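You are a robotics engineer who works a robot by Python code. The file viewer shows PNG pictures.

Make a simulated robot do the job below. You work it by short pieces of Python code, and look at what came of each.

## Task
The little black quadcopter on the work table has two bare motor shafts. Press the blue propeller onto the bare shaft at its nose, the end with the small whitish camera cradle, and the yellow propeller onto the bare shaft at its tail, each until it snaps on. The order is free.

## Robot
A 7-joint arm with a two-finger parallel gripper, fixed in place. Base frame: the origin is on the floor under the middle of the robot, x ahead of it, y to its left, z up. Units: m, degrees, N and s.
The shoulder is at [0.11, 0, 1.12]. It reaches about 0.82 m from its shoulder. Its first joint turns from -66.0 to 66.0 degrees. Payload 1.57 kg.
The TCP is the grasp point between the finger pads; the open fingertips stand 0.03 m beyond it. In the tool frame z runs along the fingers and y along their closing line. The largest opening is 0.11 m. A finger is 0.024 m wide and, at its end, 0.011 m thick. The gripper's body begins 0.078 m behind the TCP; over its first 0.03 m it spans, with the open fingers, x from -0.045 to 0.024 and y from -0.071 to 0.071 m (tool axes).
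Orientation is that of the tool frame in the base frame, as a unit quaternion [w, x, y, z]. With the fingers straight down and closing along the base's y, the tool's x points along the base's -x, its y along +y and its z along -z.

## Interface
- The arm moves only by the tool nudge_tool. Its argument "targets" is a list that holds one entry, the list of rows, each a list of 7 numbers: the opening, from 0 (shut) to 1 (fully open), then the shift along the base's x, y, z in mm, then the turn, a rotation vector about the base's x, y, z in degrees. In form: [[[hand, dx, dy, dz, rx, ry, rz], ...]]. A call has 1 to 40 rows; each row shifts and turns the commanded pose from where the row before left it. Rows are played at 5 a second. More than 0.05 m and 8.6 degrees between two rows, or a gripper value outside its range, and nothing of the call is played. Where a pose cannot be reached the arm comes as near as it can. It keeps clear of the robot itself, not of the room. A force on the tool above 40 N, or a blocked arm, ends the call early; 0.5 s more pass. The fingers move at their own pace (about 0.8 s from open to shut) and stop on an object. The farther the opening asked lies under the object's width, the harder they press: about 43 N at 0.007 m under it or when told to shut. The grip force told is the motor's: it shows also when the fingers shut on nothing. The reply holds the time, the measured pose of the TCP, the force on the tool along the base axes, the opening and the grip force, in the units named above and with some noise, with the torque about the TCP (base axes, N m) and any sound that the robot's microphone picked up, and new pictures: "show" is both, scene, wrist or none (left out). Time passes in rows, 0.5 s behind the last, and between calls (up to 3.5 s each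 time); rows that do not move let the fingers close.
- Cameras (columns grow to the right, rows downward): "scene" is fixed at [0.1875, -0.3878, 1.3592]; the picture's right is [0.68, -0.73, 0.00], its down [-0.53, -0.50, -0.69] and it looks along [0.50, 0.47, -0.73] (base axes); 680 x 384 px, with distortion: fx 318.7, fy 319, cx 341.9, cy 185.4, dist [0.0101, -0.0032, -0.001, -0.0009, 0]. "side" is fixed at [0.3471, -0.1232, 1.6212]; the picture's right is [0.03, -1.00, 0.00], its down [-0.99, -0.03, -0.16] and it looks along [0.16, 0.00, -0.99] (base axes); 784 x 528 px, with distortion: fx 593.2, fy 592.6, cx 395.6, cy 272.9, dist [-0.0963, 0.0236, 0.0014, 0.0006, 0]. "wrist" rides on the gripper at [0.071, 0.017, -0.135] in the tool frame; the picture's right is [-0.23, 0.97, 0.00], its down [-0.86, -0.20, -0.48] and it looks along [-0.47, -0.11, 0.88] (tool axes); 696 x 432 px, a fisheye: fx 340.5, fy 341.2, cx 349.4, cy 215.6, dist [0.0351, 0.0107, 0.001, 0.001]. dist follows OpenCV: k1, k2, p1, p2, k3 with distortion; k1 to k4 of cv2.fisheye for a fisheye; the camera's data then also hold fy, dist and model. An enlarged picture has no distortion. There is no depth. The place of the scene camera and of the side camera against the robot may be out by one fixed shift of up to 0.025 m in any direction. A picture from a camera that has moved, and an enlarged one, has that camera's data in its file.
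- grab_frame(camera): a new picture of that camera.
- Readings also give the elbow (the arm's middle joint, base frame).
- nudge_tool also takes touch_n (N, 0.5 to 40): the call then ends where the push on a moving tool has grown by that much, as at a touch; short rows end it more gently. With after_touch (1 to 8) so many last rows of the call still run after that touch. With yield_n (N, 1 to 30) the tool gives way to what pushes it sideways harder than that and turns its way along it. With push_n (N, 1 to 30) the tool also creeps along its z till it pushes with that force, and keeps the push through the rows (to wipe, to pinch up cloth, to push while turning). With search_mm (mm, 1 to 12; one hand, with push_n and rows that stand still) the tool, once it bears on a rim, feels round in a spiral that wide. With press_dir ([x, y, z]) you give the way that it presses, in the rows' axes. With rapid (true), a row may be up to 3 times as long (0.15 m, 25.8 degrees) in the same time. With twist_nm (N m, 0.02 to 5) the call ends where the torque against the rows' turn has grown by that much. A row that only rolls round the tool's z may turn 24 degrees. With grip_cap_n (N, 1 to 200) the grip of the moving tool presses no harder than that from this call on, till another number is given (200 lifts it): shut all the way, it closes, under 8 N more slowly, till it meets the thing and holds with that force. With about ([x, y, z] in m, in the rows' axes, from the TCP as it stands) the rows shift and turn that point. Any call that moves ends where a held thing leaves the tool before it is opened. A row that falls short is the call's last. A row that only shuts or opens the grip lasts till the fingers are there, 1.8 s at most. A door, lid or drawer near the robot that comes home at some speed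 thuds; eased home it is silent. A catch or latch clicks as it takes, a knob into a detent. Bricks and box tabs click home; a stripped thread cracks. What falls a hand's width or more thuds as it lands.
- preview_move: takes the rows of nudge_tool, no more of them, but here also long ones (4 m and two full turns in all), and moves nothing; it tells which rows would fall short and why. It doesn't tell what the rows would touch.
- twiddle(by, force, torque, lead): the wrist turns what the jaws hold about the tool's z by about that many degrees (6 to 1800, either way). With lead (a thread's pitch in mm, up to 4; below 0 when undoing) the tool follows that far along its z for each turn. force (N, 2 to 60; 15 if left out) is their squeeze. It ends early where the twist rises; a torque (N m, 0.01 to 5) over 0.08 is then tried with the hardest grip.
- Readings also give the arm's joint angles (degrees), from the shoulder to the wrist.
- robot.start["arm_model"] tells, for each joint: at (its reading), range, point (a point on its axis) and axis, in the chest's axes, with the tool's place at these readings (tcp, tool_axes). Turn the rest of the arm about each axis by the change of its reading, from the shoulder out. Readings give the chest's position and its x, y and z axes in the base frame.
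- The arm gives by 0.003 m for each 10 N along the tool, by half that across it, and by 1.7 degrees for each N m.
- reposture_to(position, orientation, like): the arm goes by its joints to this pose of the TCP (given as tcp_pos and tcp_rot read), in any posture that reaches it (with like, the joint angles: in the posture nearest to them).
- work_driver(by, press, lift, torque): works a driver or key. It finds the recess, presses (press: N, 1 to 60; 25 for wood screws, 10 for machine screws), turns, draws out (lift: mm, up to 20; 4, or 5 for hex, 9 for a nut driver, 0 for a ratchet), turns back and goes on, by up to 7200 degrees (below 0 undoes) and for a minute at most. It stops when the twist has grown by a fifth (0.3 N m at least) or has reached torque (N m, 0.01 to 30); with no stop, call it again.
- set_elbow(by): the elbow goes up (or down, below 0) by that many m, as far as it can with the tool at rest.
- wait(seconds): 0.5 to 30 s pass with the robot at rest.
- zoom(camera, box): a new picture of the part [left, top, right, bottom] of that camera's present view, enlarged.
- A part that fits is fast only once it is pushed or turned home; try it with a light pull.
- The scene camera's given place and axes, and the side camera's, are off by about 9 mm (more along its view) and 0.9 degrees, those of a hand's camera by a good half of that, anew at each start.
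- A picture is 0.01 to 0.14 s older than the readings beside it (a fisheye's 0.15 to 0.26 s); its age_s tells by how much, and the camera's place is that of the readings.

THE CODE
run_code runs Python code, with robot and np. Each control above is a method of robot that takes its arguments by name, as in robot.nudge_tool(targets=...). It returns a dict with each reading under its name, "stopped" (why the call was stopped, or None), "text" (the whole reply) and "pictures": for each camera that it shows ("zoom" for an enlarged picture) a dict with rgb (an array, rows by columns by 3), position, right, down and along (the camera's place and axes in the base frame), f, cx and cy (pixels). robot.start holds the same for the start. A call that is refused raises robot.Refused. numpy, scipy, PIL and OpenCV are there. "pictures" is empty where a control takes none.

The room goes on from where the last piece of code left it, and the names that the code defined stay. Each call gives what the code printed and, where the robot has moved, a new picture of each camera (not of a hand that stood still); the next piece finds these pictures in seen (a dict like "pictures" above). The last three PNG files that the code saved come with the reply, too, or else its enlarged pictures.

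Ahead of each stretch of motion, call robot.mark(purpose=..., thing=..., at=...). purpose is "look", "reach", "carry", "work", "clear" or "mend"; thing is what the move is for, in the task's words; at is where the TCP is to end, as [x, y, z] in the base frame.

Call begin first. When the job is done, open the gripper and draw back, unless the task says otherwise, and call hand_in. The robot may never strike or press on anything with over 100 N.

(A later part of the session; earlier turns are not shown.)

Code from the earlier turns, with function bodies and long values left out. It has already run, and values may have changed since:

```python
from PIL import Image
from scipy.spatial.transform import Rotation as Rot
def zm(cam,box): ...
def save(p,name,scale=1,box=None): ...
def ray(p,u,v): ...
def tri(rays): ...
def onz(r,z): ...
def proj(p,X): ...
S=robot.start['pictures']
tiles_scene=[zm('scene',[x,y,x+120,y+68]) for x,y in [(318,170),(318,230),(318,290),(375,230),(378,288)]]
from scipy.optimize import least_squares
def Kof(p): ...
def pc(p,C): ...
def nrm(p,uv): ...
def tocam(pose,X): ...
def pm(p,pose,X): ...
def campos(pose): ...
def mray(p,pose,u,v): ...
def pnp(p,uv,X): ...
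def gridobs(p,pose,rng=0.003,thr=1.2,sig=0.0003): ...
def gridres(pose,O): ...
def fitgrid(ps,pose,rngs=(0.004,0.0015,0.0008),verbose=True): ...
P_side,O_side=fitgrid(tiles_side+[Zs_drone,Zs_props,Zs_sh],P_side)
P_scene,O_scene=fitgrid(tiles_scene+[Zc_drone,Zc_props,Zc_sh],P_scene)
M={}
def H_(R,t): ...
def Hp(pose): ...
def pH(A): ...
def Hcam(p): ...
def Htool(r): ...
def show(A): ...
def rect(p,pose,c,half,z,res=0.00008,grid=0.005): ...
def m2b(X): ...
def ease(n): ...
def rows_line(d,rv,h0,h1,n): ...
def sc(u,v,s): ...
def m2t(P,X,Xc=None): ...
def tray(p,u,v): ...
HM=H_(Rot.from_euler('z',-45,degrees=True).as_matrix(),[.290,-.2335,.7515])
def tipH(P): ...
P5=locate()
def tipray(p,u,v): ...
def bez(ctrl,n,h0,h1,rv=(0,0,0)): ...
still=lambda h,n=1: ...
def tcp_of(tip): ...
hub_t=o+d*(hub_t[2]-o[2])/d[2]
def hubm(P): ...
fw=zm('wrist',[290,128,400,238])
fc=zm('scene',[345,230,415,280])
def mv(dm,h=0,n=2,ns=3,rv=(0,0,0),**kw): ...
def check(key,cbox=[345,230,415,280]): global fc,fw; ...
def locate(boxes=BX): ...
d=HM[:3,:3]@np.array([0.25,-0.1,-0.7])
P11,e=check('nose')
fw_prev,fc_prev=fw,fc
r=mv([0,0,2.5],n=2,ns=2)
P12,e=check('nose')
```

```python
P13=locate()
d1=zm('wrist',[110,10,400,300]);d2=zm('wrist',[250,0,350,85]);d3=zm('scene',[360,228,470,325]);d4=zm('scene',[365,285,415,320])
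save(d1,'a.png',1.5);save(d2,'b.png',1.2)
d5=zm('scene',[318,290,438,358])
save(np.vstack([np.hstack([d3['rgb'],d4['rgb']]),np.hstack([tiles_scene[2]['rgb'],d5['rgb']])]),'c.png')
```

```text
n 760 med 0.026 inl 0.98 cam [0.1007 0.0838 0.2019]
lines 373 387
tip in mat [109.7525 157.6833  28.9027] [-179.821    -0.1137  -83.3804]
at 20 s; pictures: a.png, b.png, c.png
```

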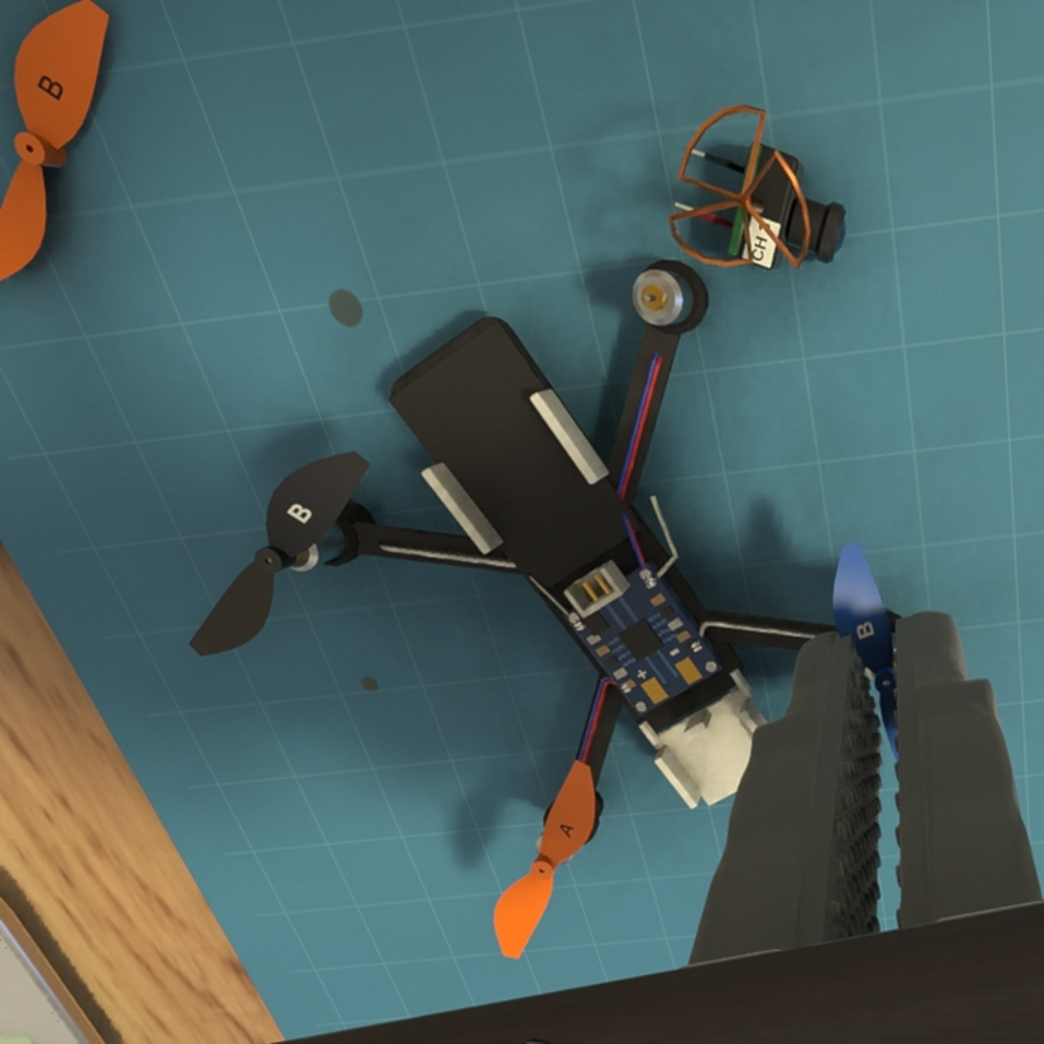

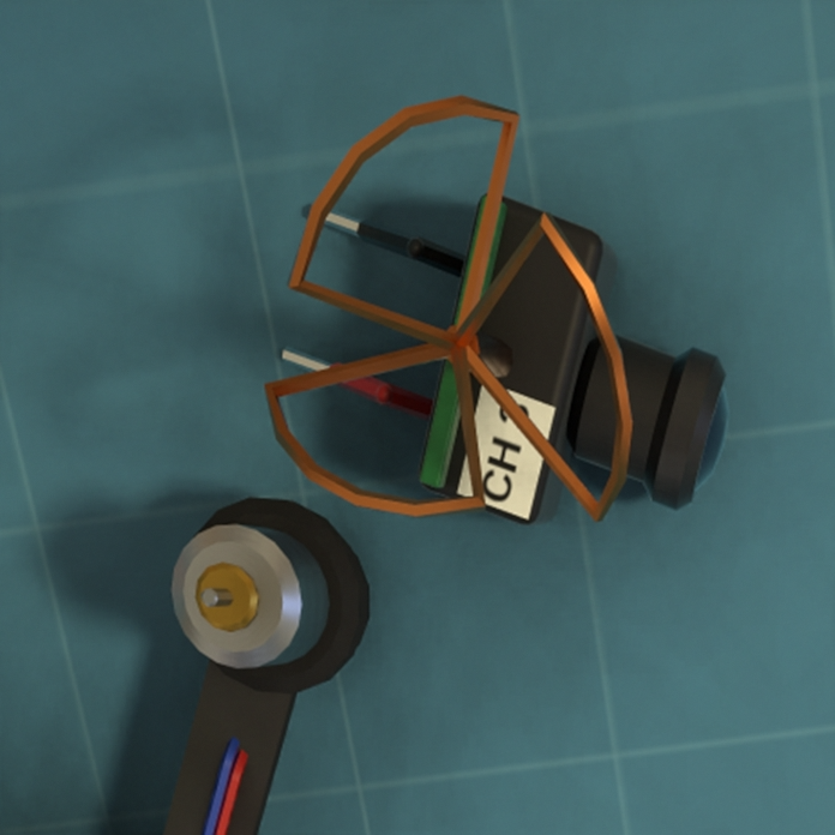

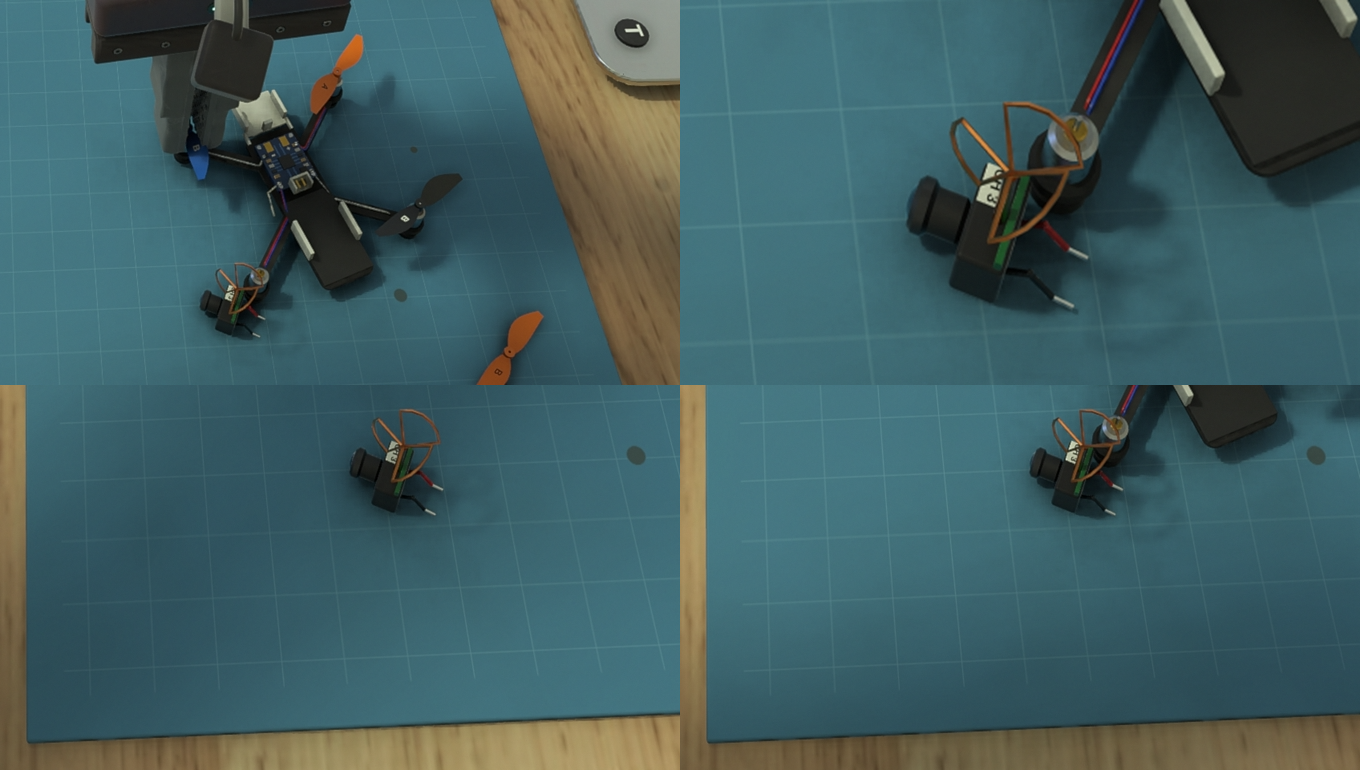

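```python
def zat(cam,X,P,half):
    base={'wrist':S['wrist'],'scene':S['scene'],'side':S['side']}[cam]
    u=pm(base,P,X)[0];H,Wd=base['rgb'].shape[:2]
    b=[max(0,u[0]-half),max(0,u[1]-half),min(Wd,u[0]+half),min(H,u[1]+half)]
    return zm(cam,b)
def patch(p,P,X,h=40,s=5):
    u=pm(p,P,X)[0];x0,y0=int(round(u[0]))-h,int(round(u[1]))-h
    im=np.array(Image.fromarray(p['rgb'].astype(np.uint8)).crop((x0,y0,x0+2*h,y0+2*h)).resize((2*h*s,2*h*s),Image.BICUBIC))
    return im,(x0,y0,s)
tl=onz(mray(d2,P13,*sc(210,598,1.2)),.032);pv=hubm(P13)+[0,0,.0044]
yaw=np.degrees(np.arctan2(*(tl-pv)[1::-1]));print(yaw)
G={k:pv+Rot.from_euler('z',yaw,degrees=True).apply(M[k]-M['nose']) for k in ('tail','black','orange')}
PT={};rowsim=[]
for cam,P,half in (('wrist',P13,55),('scene',P_scene,20),('side',P_side,35)):
    ims=[]
    for k in G:
        p=zat(cam,G[k],P,half);im,info=patch(p,P,G[k]);PT[cam,k]=(p,P,info);ims.append(im)
    rowsim.append(np.hstack(ims))
save(np.vstack(rowsim),'a.png')
```

```text
-66.6276524912219
at 20 s; pictures: a.png
```

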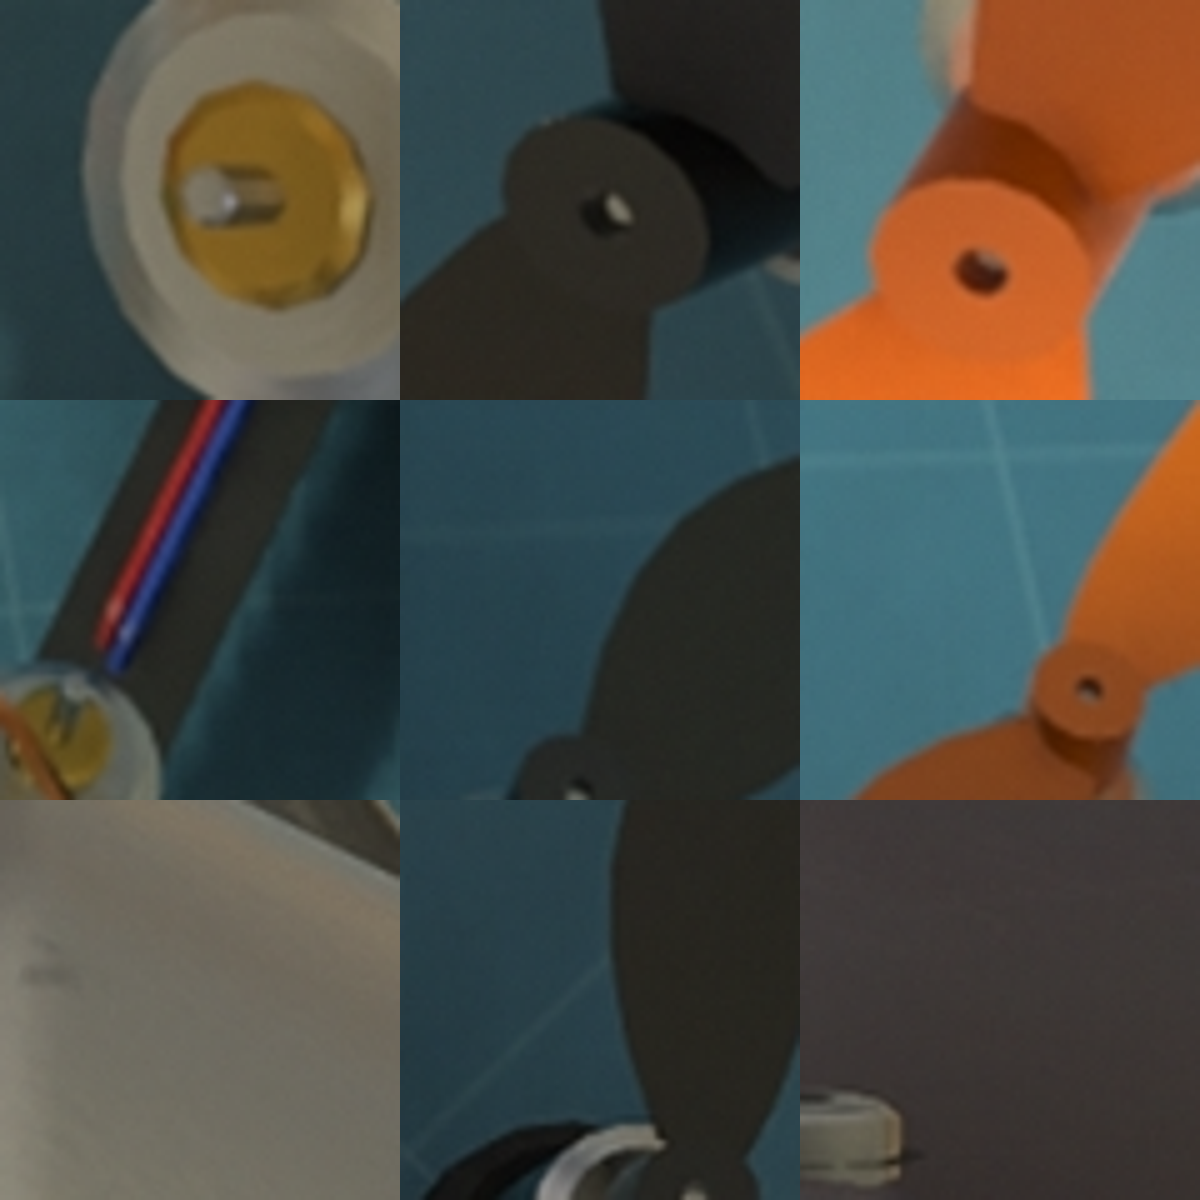

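```python
def pr(cam,k,u,v):
    p,P,(x0,y0,s)=PT[cam,k];a,b=sc(u%400,v%400,s);return mray(p,P,x0+a,y0+b)
Dg={'tail':np.array([.078,0,0]),'black':np.array([.078,.086,.0007]),'orange':np.array([0,.086,.0007])}
obsW=[('tail',pr('wrist','tail',212,195)),('black',pr('wrist','black',606,214)),('orange',pr('wrist','orange',981,272))]
obsS=[('tail',pr('scene','tail',76,690)),('black',pr('scene','black',578,791)),('orange',pr('scene','orange',1089,688)),('black',pr('side','black',697,1197))]
def fitdrone(obs,pv,y0):
    def f(x):
        R=Rot.from_rotvec(np.radians([x[0],x[1],0]))*Rot.from_euler('z',x[2],degrees=True)
        return np.concatenate([np.cross(pv+R.apply(Dg[k])-o,d)*1000 for k,(o,d) in obs])
    s=least_squares(f,[0,0,y0]);x=s.x
    R=Rot.from_rotvec(np.radians([x[0],x[1],0]))*Rot.from_euler('z',x[2],degrees=True)
    print('tilt x,y, yaw',x,'res',np.abs(s.fun).max().round(2),{k:((pv+R.apply(v))*1000).round(1) for k,v in Dg.items()});return x
print(pv*1000)
fitdrone(obsW,pv,yaw);fitdrone(obsS,pv,yaw)
print([PT[c,'tail'][0]['age_s'] for c in ('wrist','scene','side')])
for P in (P5,P11,P13): print('tool up axis in mat',np.degrees(-tipH(P)[:2,2]))
print('camera corner',onz(mray(d2,P13,*sc(422,485,1.2)),.012)*1000,onz(mray(d2,P13,*sc(530,522,1.2)),.012)*1000)
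save(zm('scene',[370,288,405,315]),'a.png',2)
```

```text
[109.7808 157.2168  32.6974]
tilt x,y, yaw [  1.7126  -0.6662 -66.5244] res 0.21 {'tail': array([140.9,  85.7,  30.9]), 'black': array([219.7, 119.9,  33.6]), 'orange': array([188.6, 191.4,  35.3])}
tilt x,y, yaw [  2.1797  -0.7929 -70.7541] res 0.37 {'tail': array([135.5,  83.6,  30.3]), 'black': array([216.7, 111.9,  33.2]), 'orange': array([190.9, 185.5,  35.6])}
[0.162, 0.026, 0.024]
tool up axis in mat [-0.2163 -0.2744]
tool up axis in mat [-0.1617  0.1496]
tool up axis in mat [-0.191   0.0923]
camera corner [129.3594  80.6129  12.    ] [122.3808  83.6767  12.    ]
at 20 s; pictures: a.png
```

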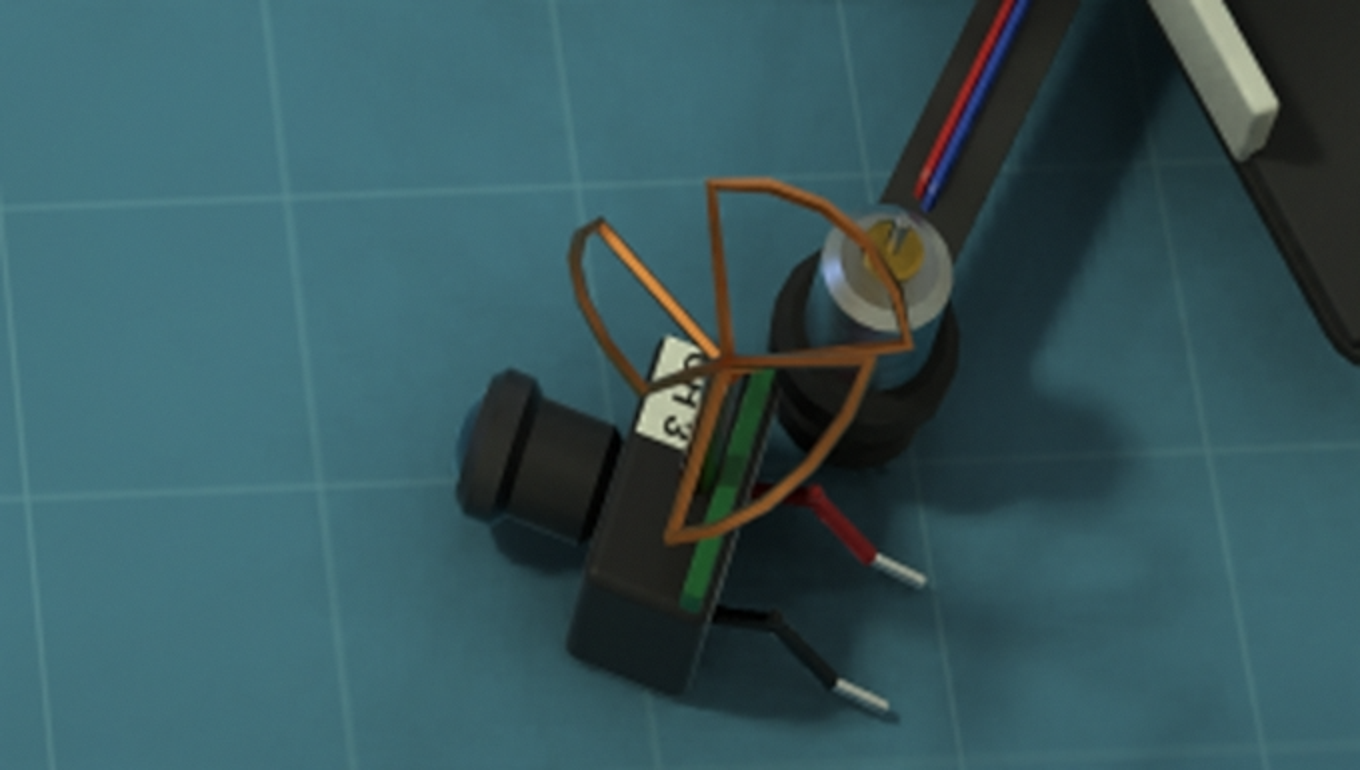

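```python
robot.mark(purpose='mend',thing='quadcopter',at=tcp_of(M['nose']+[0,0,-.0035]))
rv1=np.array([-3.9,2.8,0])
rows,Q=bez([[0,0,0],[.004,.003,.001],[.004,.003,.0075]],5,0,0,rv=HM[:3,:3]@rv1)
r=robot.nudge_tool(targets=[rows+still(0,8)],about=[0,0,-0.028],show='wrist');print(r['text'])
save(r['pictures']['wrist'],'a.png')
```

```text
time: 22.3
tcp_pos: [0.4863, -0.1997, 0.8172]
tcp_rot: [-0.04, -0.434, 0.9, 0.011]
contact_force: [0.5, -0.1, -0.8]
mean force: [0.06, -0.02, -0.33]
ft_torque: [-0.02, 0.01, 0.0]
width: 0.007
gripper_force: 34.3
joint angles: [27.8, 60.0, 11.2, 98.1, -26.0, 29.0, -49.9]
elbow: [0.3807, -0.1371, 1.2661]
joints allow a turn about the tool's z of: [290.0, -160.0]
chest position: [0.1095, 0.0002, 1.1206]
chest axes: [[1.0, 0.0, 0.0], [0.0, 1.0, 0.0], [0.0, 0.0, 1.0]]
at 22 s; pictures: scene, wrist, side, a.png
```

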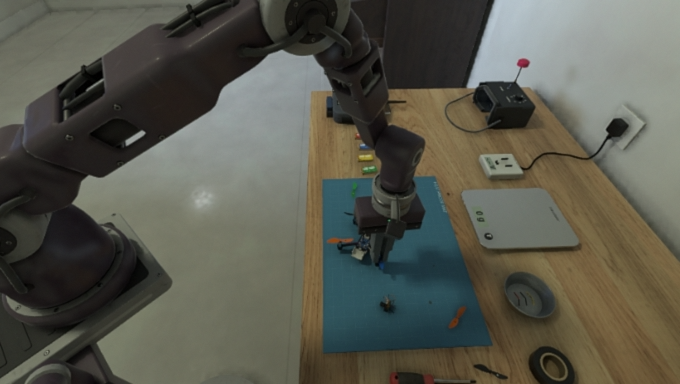

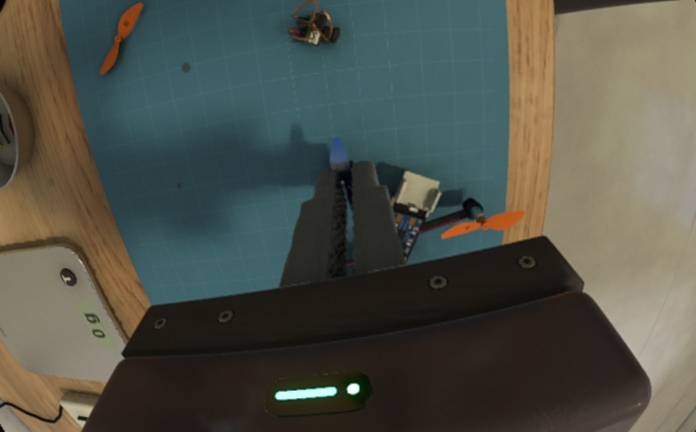

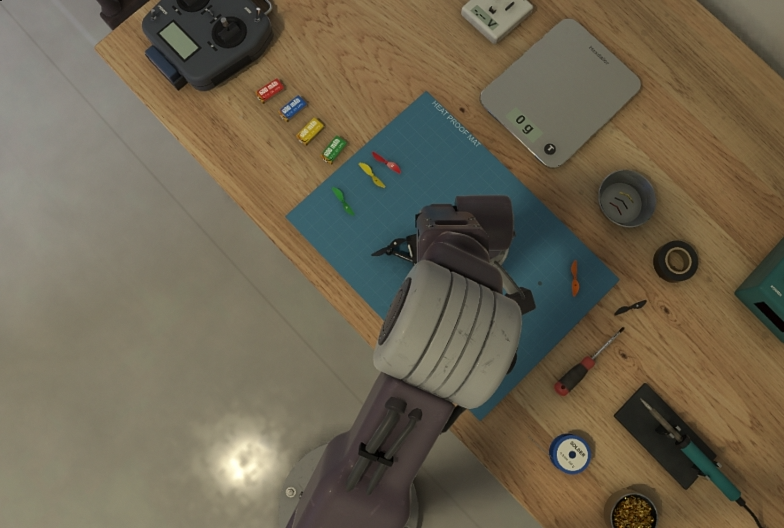

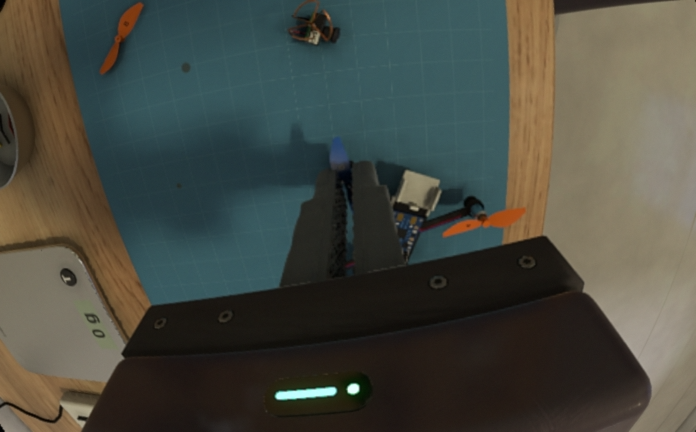

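```python
P14=locate();pv=(tipH(P14)@np.r_[hub_t+[0,0,.0003],1])[:3];print(pv*1000)
frames=[]
def snap(t):
    p=zm('scene',[315,195,455,300]);frames.append((t-p['age_s'],p))
for i in range(10):
    w=robot.wait(seconds=0.5);snap(w['time'])
print([round(t,2) for t,_ in frames])
ims=[p['rgb'][:,90:600] for _,p in frames[:9]]
save(np.vstack([np.hstack(ims[i:i+3]) for i in (0,3,6)]),'a.png')
```

```text
n 913 med 0.024 inl 0.98 cam [0.1126 0.099  0.2136]
lines 442 471
tip in mat [113.304  161.2923  35.9175] [177.0333  -3.5594 -83.2845]
[113.4985 161.0844  39.7292]
[28.47, 29.06, 29.85, 30.56, 31.16, 31.84, 32.46, 33.18, 33.77, 34.45]
at 35 s; pictures: scene, wrist, side, a.png
```

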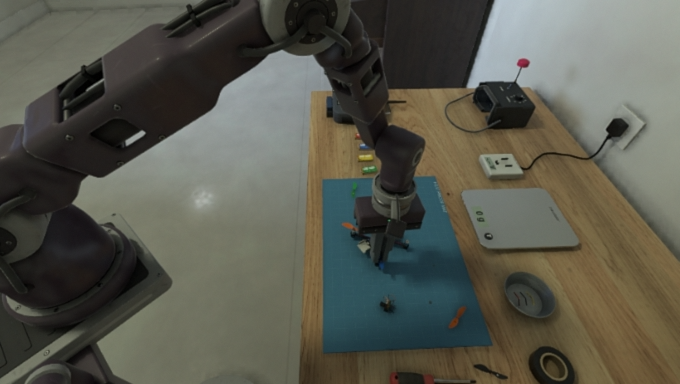

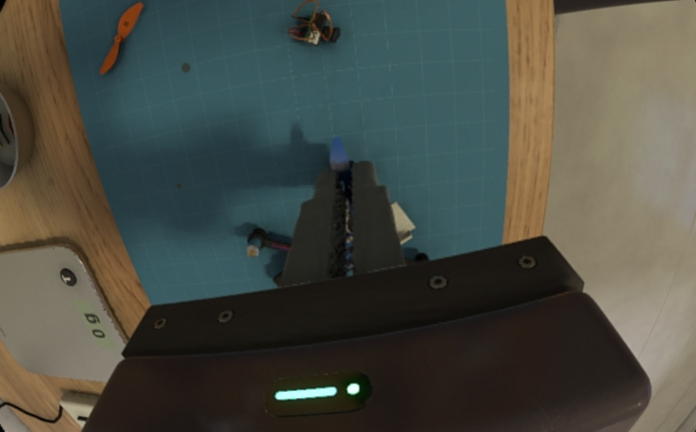

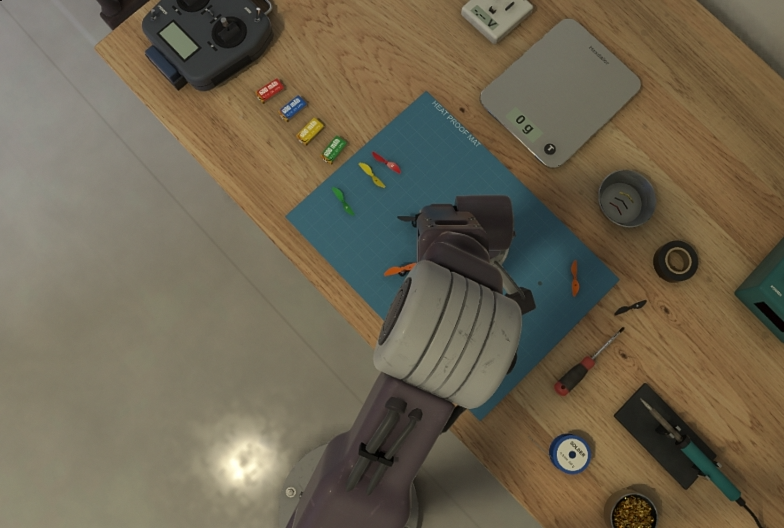

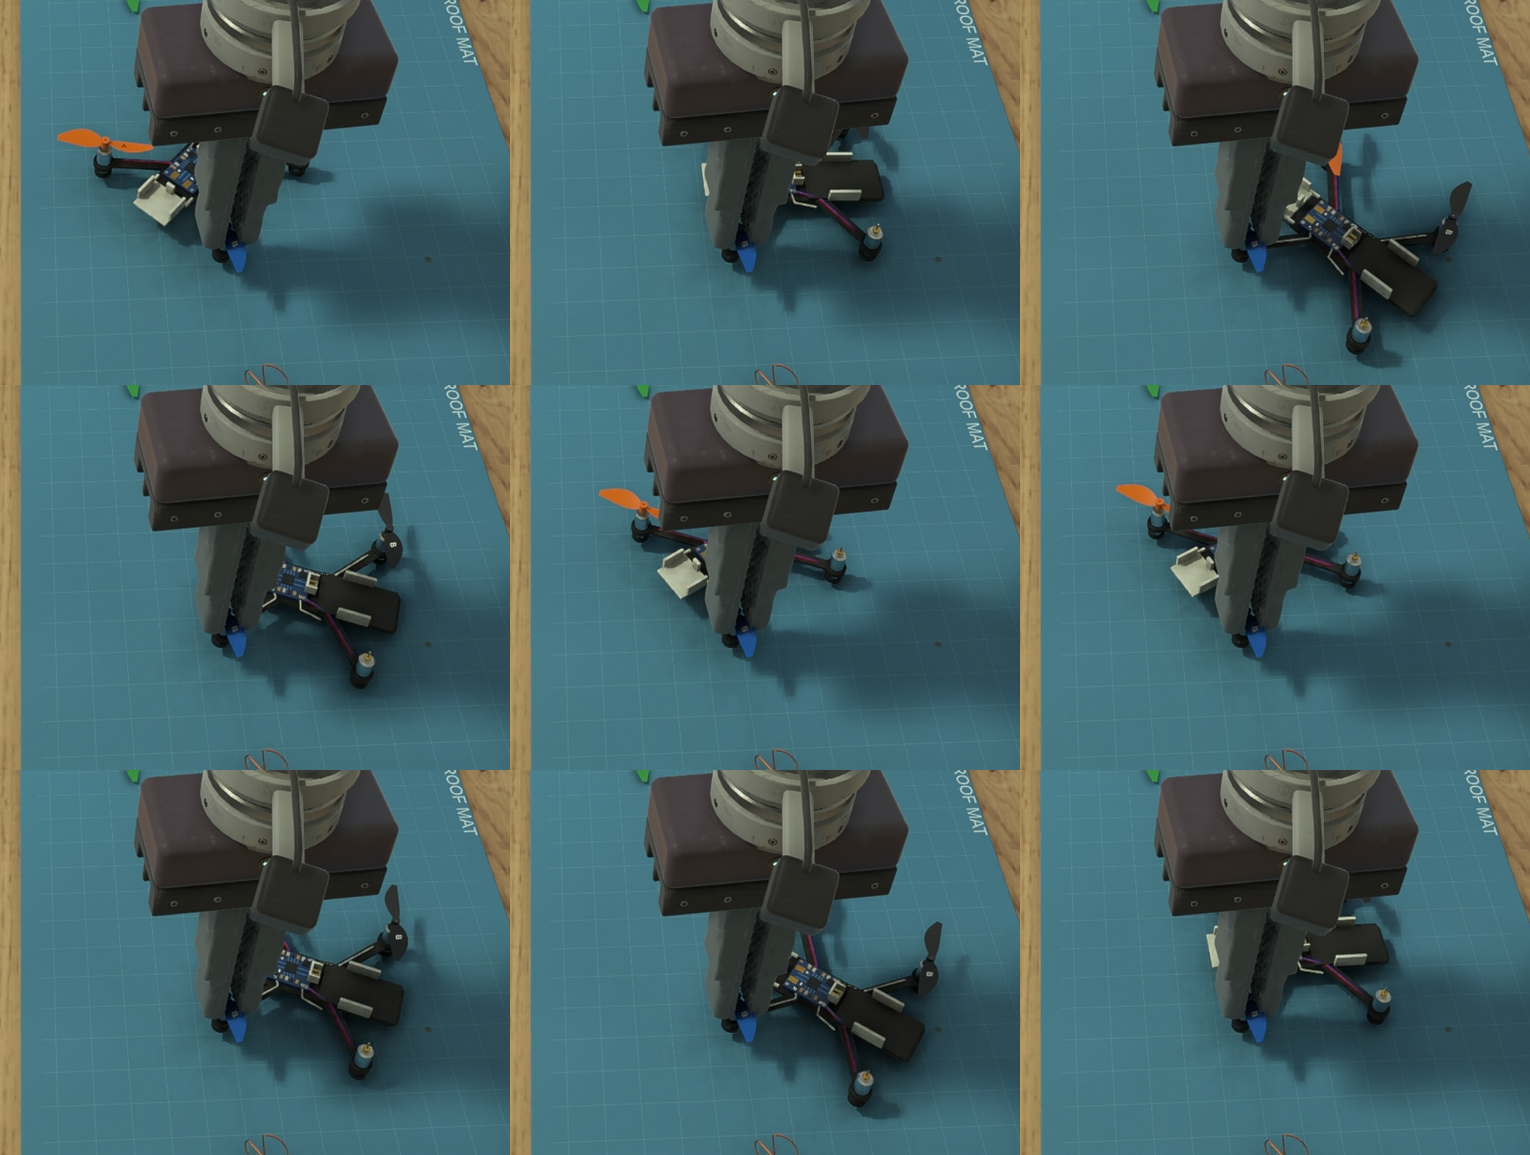

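```python
from scipy.integrate import solve_ivp
uvs={1:(456,227),2:(435,319),3:(459,269),4:(421,163),5:(426,168),6:(457,274),7:(447,301),8:(456,220)}
Rt=Rot.from_rotvec(np.radians([-2.0,2.1,0]))
def yaw_of(p,uv,key='tail',P=P_scene):
    ys=np.arange(-90,90,.1);X=pv+Rt.apply(Rot.from_euler('z',ys[:,None],degrees=True).apply(Dg[key]))
    d=np.linalg.norm(pm(p,P,X)-uv,axis=1);return ys[d.argmin()],d.min()
data=[(frames[i][0],*yaw_of(frames[i][1],uv)) for i,uv in uvs.items()]
data=[(frames[0][0],*yaw_of(frames[0][1],(196,139),'orange'))]+data
data=np.array(data);print(data)
def sim(x,ts):
    y0,v0,w2,c,eq=x
    s=solve_ivp(lambda t,y:[y[1],-w2*np.sin(y[0]-eq)-c*y[1]],[data[0,0],max(ts)+.01],[y0,v0],dense_output=True,rtol=1e-8,atol=1e-9)
    return np.degrees(s.sol(ts)[0])
s=least_squares(lambda x:sim(x,data[:,0])-data[:,1],[.85,-.3,4.3,.1,0]);xp=s.x;print(xp,np.degrees(xp[4]),s.fun.round(1))
ts=np.arange(34,60,.01);ys=sim(xp,ts);ix=np.where(np.diff(np.sign(np.diff(ys))))[0];print(np.c_[ts[ix],ys[ix]].round(2))
```

```text
[[ 28.468   47.1      0.9737]
 [ 29.059   -1.6      2.4744]
 [ 29.854  -46.3      0.5711]
 [ 30.559  -21.2      0.09  ]
 [ 31.163   31.7      2.0521]
 [ 31.845   28.6      1.8036]
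 [ 32.463  -23.7      0.9907]
 [ 33.178  -36.8      0.2356]
 [ 33.769    1.5      0.8118]]
[ 0.8039 -0.457   4.4792  0.1257 -0.0633] -3.6288980794807353 [-1.   5.3 -3.7  6.5  0.4 -3.8  0.9 -1.4 -3.3]
[[ 34.48  30.89]
 [ 36.   -34.96]
 [ 37.51  24.83]
 [ 39.01 -29.48]
 [ 40.52  19.87]
 [ 42.02 -25.  ]
 [ 43.51  15.81]
 [ 45.01 -21.32]
 [ 46.5   12.46]
 [ 47.99 -18.27]
 [ 49.48   9.7 ]
 [ 50.97 -15.77]
 [ 52.46   7.42]
 [ 53.95 -13.69]
 [ 55.44   5.53]
 [ 56.92 -11.97]
 [ 58.41   3.97]
 [ 59.9  -10.55]]
at 35 s; pictures: none, as the robot has not moved
```

```python
w=robot.wait(seconds=20);print(w['text'])
```

```text
time: 56.0
tcp_pos: [0.4863, -0.1997, 0.8171]
tcp_rot: [-0.039, -0.434, 0.9, 0.011]
contact_force: [0.1, 0.3, 0.1]
mean force: [0.01, -0.01, -0.34]
ft_torque: [0.01, 0.03, 0.02]
width: 0.007
gripper_force: 35.3
joint angles: [27.9, 60.0, 11.2, 98.0, -26.0, 29.1, -49.9]
elbow: [0.3833, -0.1414, 1.264]
chest position: [0.1095, 0.0002, 1.1206]
chest axes: [[1.0, 0.0, 0.0], [0.0, 1.0, 0.0], [0.0, 0.0, 1.0]]
at 56 s; pictures: scene, wrist, side
```

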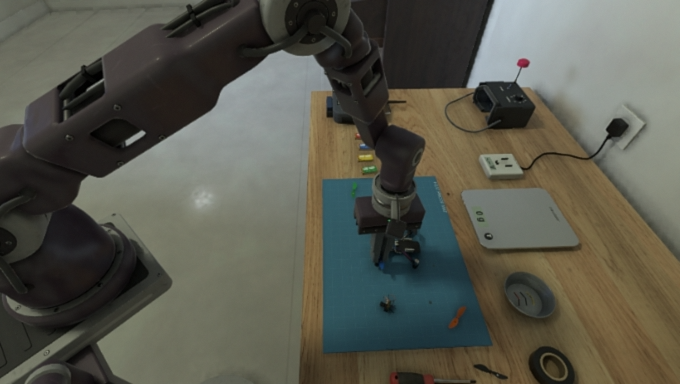

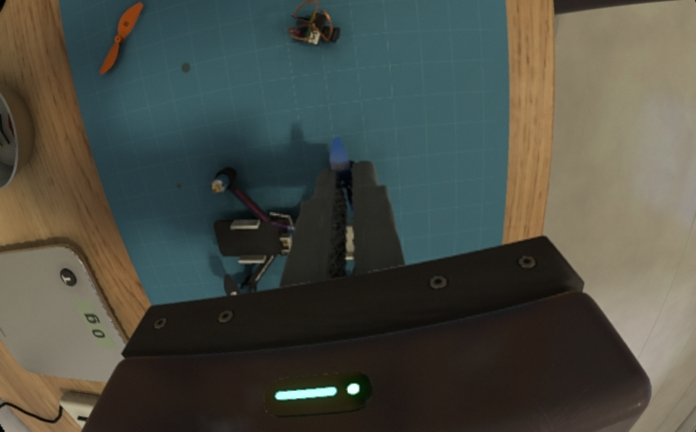

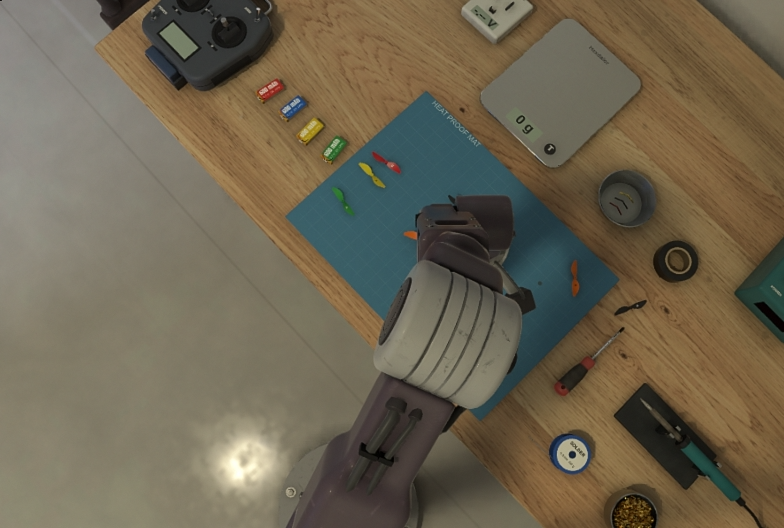

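```python
rv2=np.array([1.7,-1.8,0])
rows,Q=bez([[0,0,0],[-.0024,-.0039,-.002],[-.0024,-.0039,-.0088]],5,0,0,rv=HM[:3,:3]@rv2)
r=robot.nudge_tool(targets=[rows+[[0,0,0,-0.7,0,0,0]]*4],about=[0.001,0.002,-0.028],touch_n=4);print(r['text'])
P15,e=check('nose',[345,215,435,285])
d1=zm('wrist',[170,110,420,310]);save(d1,'c.png',1.5)
```

```text
time: 58.2
tcp_pos: [0.4818, -0.2004, 0.8082]
tcp_rot: [-0.023, -0.434, 0.901, 0.0]
contact_force: [-0.6, 0.0, 0.7]
ft_torque: [0.02, -0.02, -0.05]
width: 0.007
gripper_force: 34.6
joint angles: [27.5, 60.0, 8.9, 102.0, -26.5, 22.1, -49.5]
elbow: [0.3826, -0.1377, 1.2669]
joints allow a turn about the tool's z of: [290.0, -160.0]
chest position: [0.1095, 0.0002, 1.1206]
chest axes: [[1.0, 0.0, 0.0], [0.0, 1.0, 0.0], [0.0, 0.0, 1.0]]
stopped in row 8: the force on the tool changed by as much as was asked; the commanded pose now lies on the row's line, as far along as the tool got
n 868 med 0.023 inl 0.98 cam [0.1044 0.0894 0.2023]
lines 429 439
tip in mat [110.9737 156.626   26.4869] [179.0963  -2.199  -83.3919]
hub bottom - shaft tip [-0.1118 -1.0397 -4.4278]
at 58 s; pictures: scene, wrist, side, a.png, b.png, c.png
```

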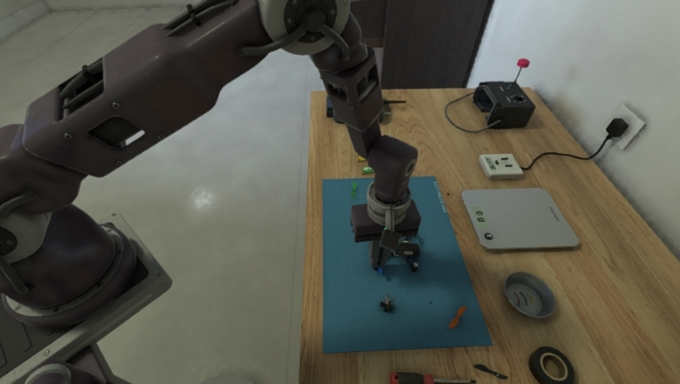

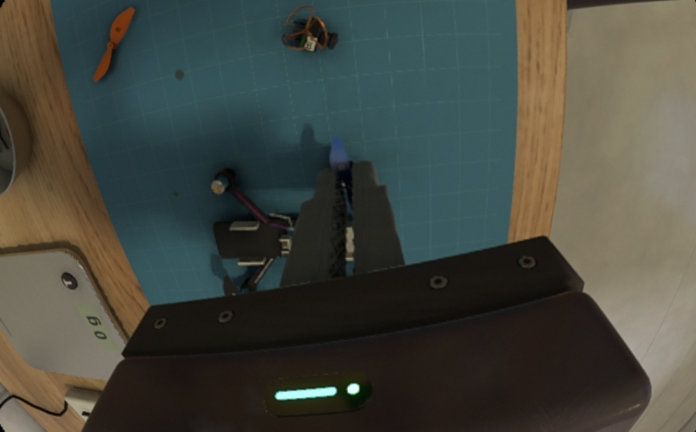

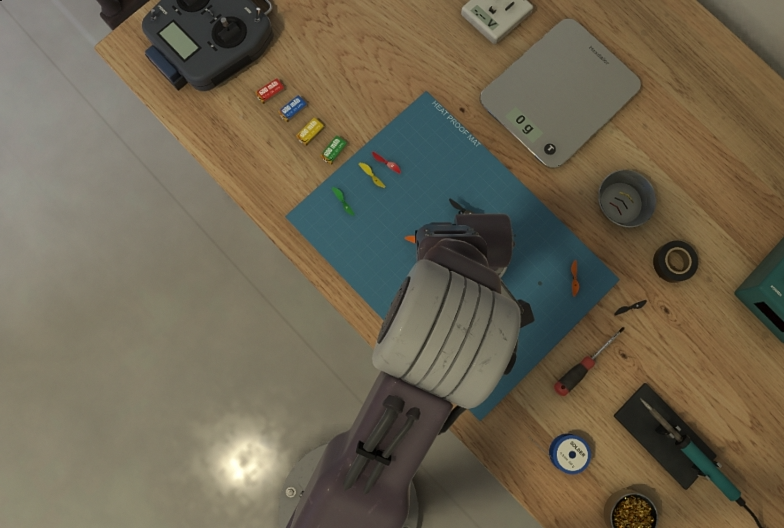

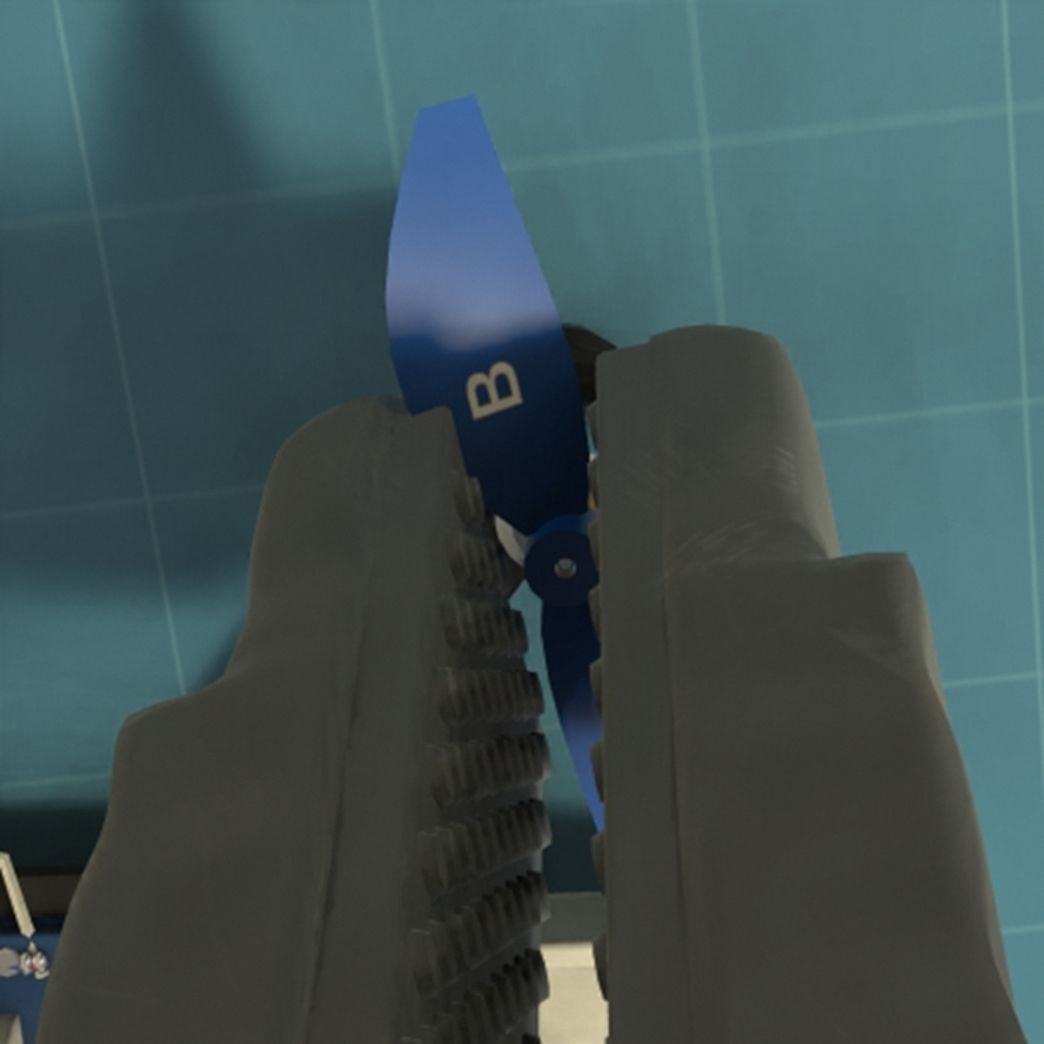

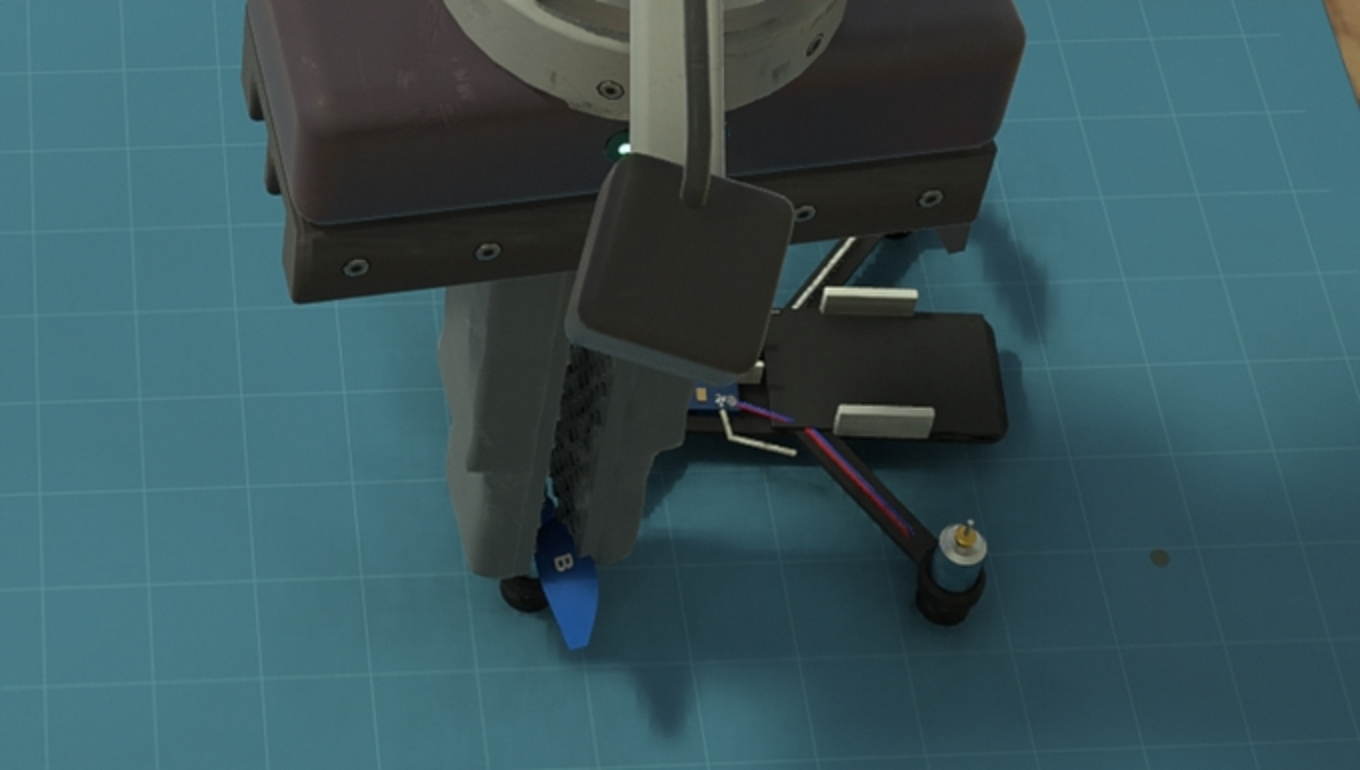

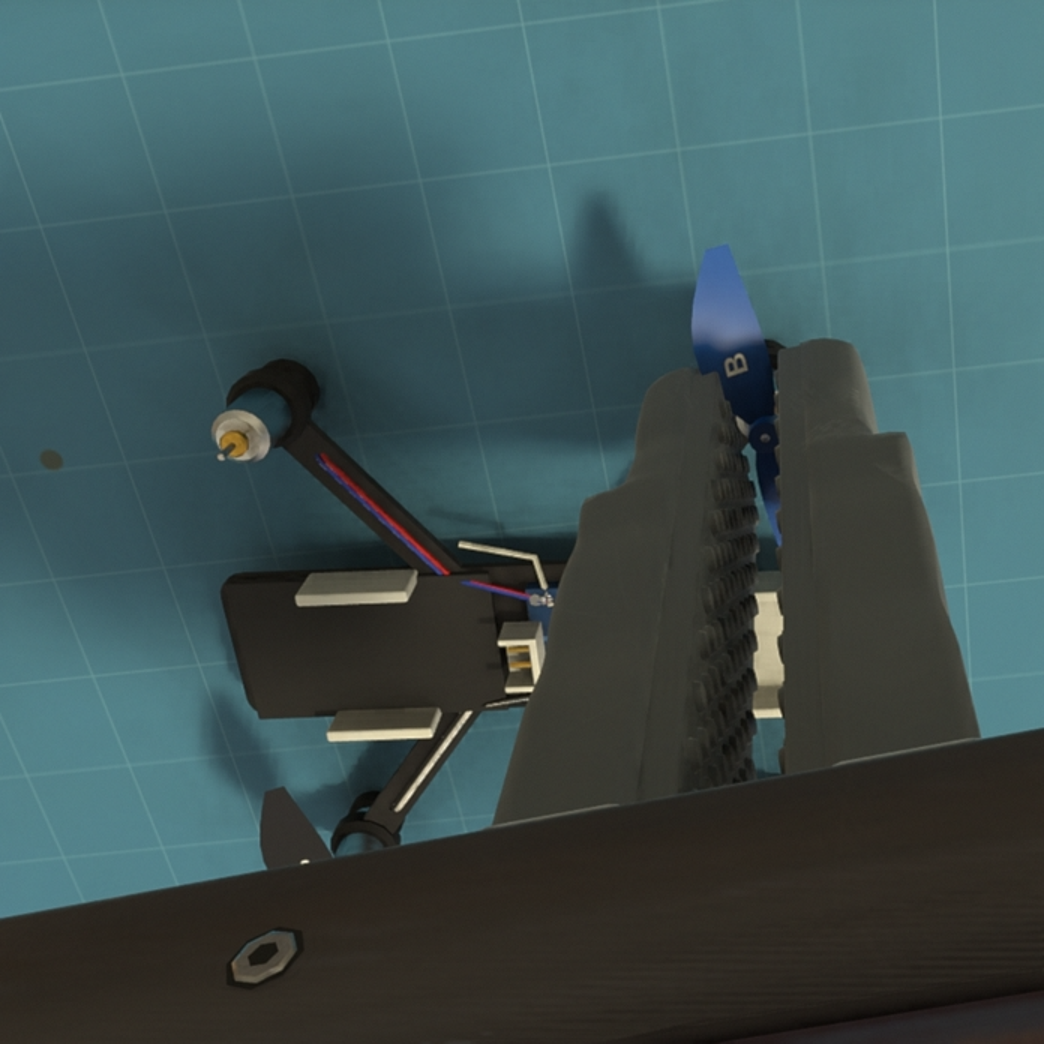

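```python
o,d=tipray(fw,*sc(445,103,1.5));print('blue blade tip in tip frame',(o+d*(-.0015-o[2])/d[2])*1000)
Hn=tipH(P15);p0=Hn[:3,3].copy()
Rgoal=Rot.from_euler('xyz',[-179.85,0,-87.8],degrees=True)
rv=(Rgoal*Rot.from_matrix(Hn[:3,:3]).inv()).as_rotvec(degrees=True);print(rv)
robot.mark(purpose='clear',thing='blue propeller',at=tcp_of(p0+[0,0,.022]))
r=robot.nudge_tool(targets=[still(.155,1)+rows_line([0,0,22],[0,0,0],.155,.155,3)]);print(r['text'])
assert r['stopped'] is None
p0=p0+[0,0,.022];p1=np.r_[M['yellow'][:2],.011]
rows,Q=bez([p0,p0+[0.005,.04,.03],p1+[0,0,.075],p1],12,.155,.155,rv=HM[:3,:3]@rv);print(Q*1000)
robot.mark(purpose='reach',thing='yellow propeller',at=tcp_of(np.r_[M['yellow'][:2],.0006]))
r=robot.nudge_tool(targets=[rows+still(.155,2)]);print(r['text'])
```

```text
blue blade tip in tip frame [28.0478 -0.3448 -1.5   ]
[ 2.2739 -0.8818 -4.3872]
time: 59.9
tcp_pos: [0.4797, -0.2006, 0.8306]
tcp_rot: [-0.023, -0.434, 0.901, 0.0]
contact_force: [0.7, -0.1, -0.7]
ft_torque: [-0.01, 0.0, 0.0]
width: 0.0173
gripper_force: 0.0
joint angles: [28.3, 56.6, 10.2, 103.2, -25.9, 24.5, -50.1]
elbow: [0.3741, -0.1364, 1.2842]
joints allow a turn about the tool's z of: [290.0, -160.0]
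chest position: [0.1095, 0.0002, 1.1206]
chest axes: [[1.0, 0.0, 0.0], [0.0, 1.0, 0.0], [0.0, 0.0, 1.0]]
[[110.9737 156.626   48.4869]
 [111.419  160.156   50.8621]
 [112.8609 171.3487  56.3136]
 [115.3374 190.229   62.2463]
 [118.6976 215.5616  67.0392]
 [122.691  245.4611  69.6768]
 [127.0118 277.6633  69.3449]
 [131.3111 309.6021  65.2732]
 [135.1891 338.3438  56.7053]
 [138.1568 360.2999  43.301 ]
 [139.7365 371.9718  27.387 ]
 [140.1484 375.0134  15.2732]
 [140.1755 375.2135  11.    ]]
time: 62.8
tcp_pos: [0.6559, -0.0664, 0.793]
tcp_rot: [-0.003, -0.403, 0.915, 0.003]
contact_force: [-0.6, 0.6, 0.8]
mean force: [-0.02, 0.51, -0.44]
ft_torque: [-0.01, 0.04, 0.02]
width: 0.0173
gripper_force: 0.0
joint angles: [9.5, 79.3, 20.1, 51.1, -24.9, 53.4, -37.5]
elbow: [0.4425, -0.0444, 1.1554]
joints allow a turn about the tool's z of: [230.0, -150.0]
chest position: [0.1095, 0.0002, 1.1206]
chest axes: [[1.0, 0.0, 0.0], [0.0, 1.0, 0.0], [0.0, 0.0, 1.0]]
at 63 s; pictures: scene, wrist, side
```

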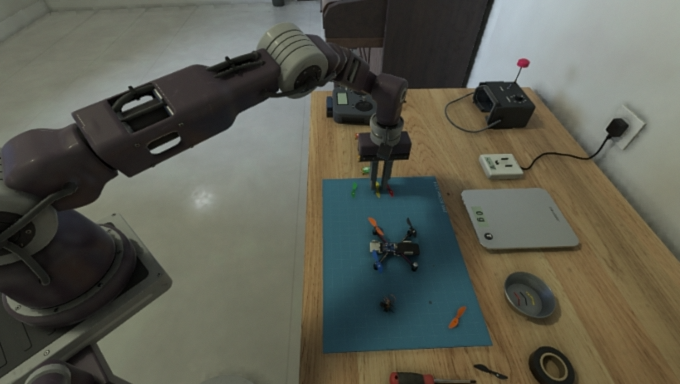

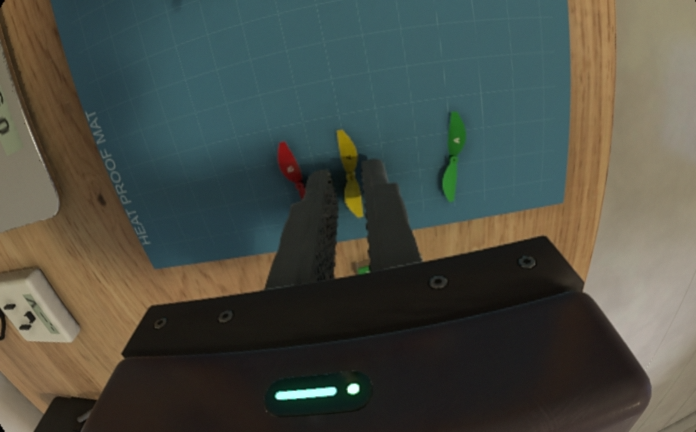

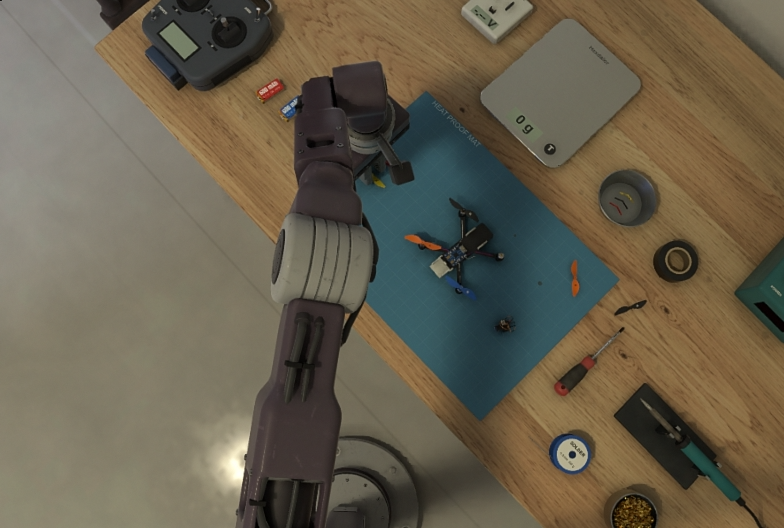

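```python
BY=([110,5,300,195],[330,5,520,195],[250,5,420,175],[130,130,290,290],[400,100,560,260])
P16=locate(BY)
fw=zm('wrist',[290,128,400,238]);Zs2=zm('side',[390,185,520,305]);Zc2=zm('scene',[345,205,445,280])
save(fw,'a.png',1.5);save(Zs2,'b.png',1.5);save(Zc2,'c.png',2)
```

```text
n 719 med 0.032 inl 1.0 cam [0.1281 0.3041 0.1841]
lines 368 351
tip in mat [141.1725 376.9433  10.9082] [179.7392  -0.1554 -87.5226]
at 63 s; pictures: a.png, b.png, c.png
```

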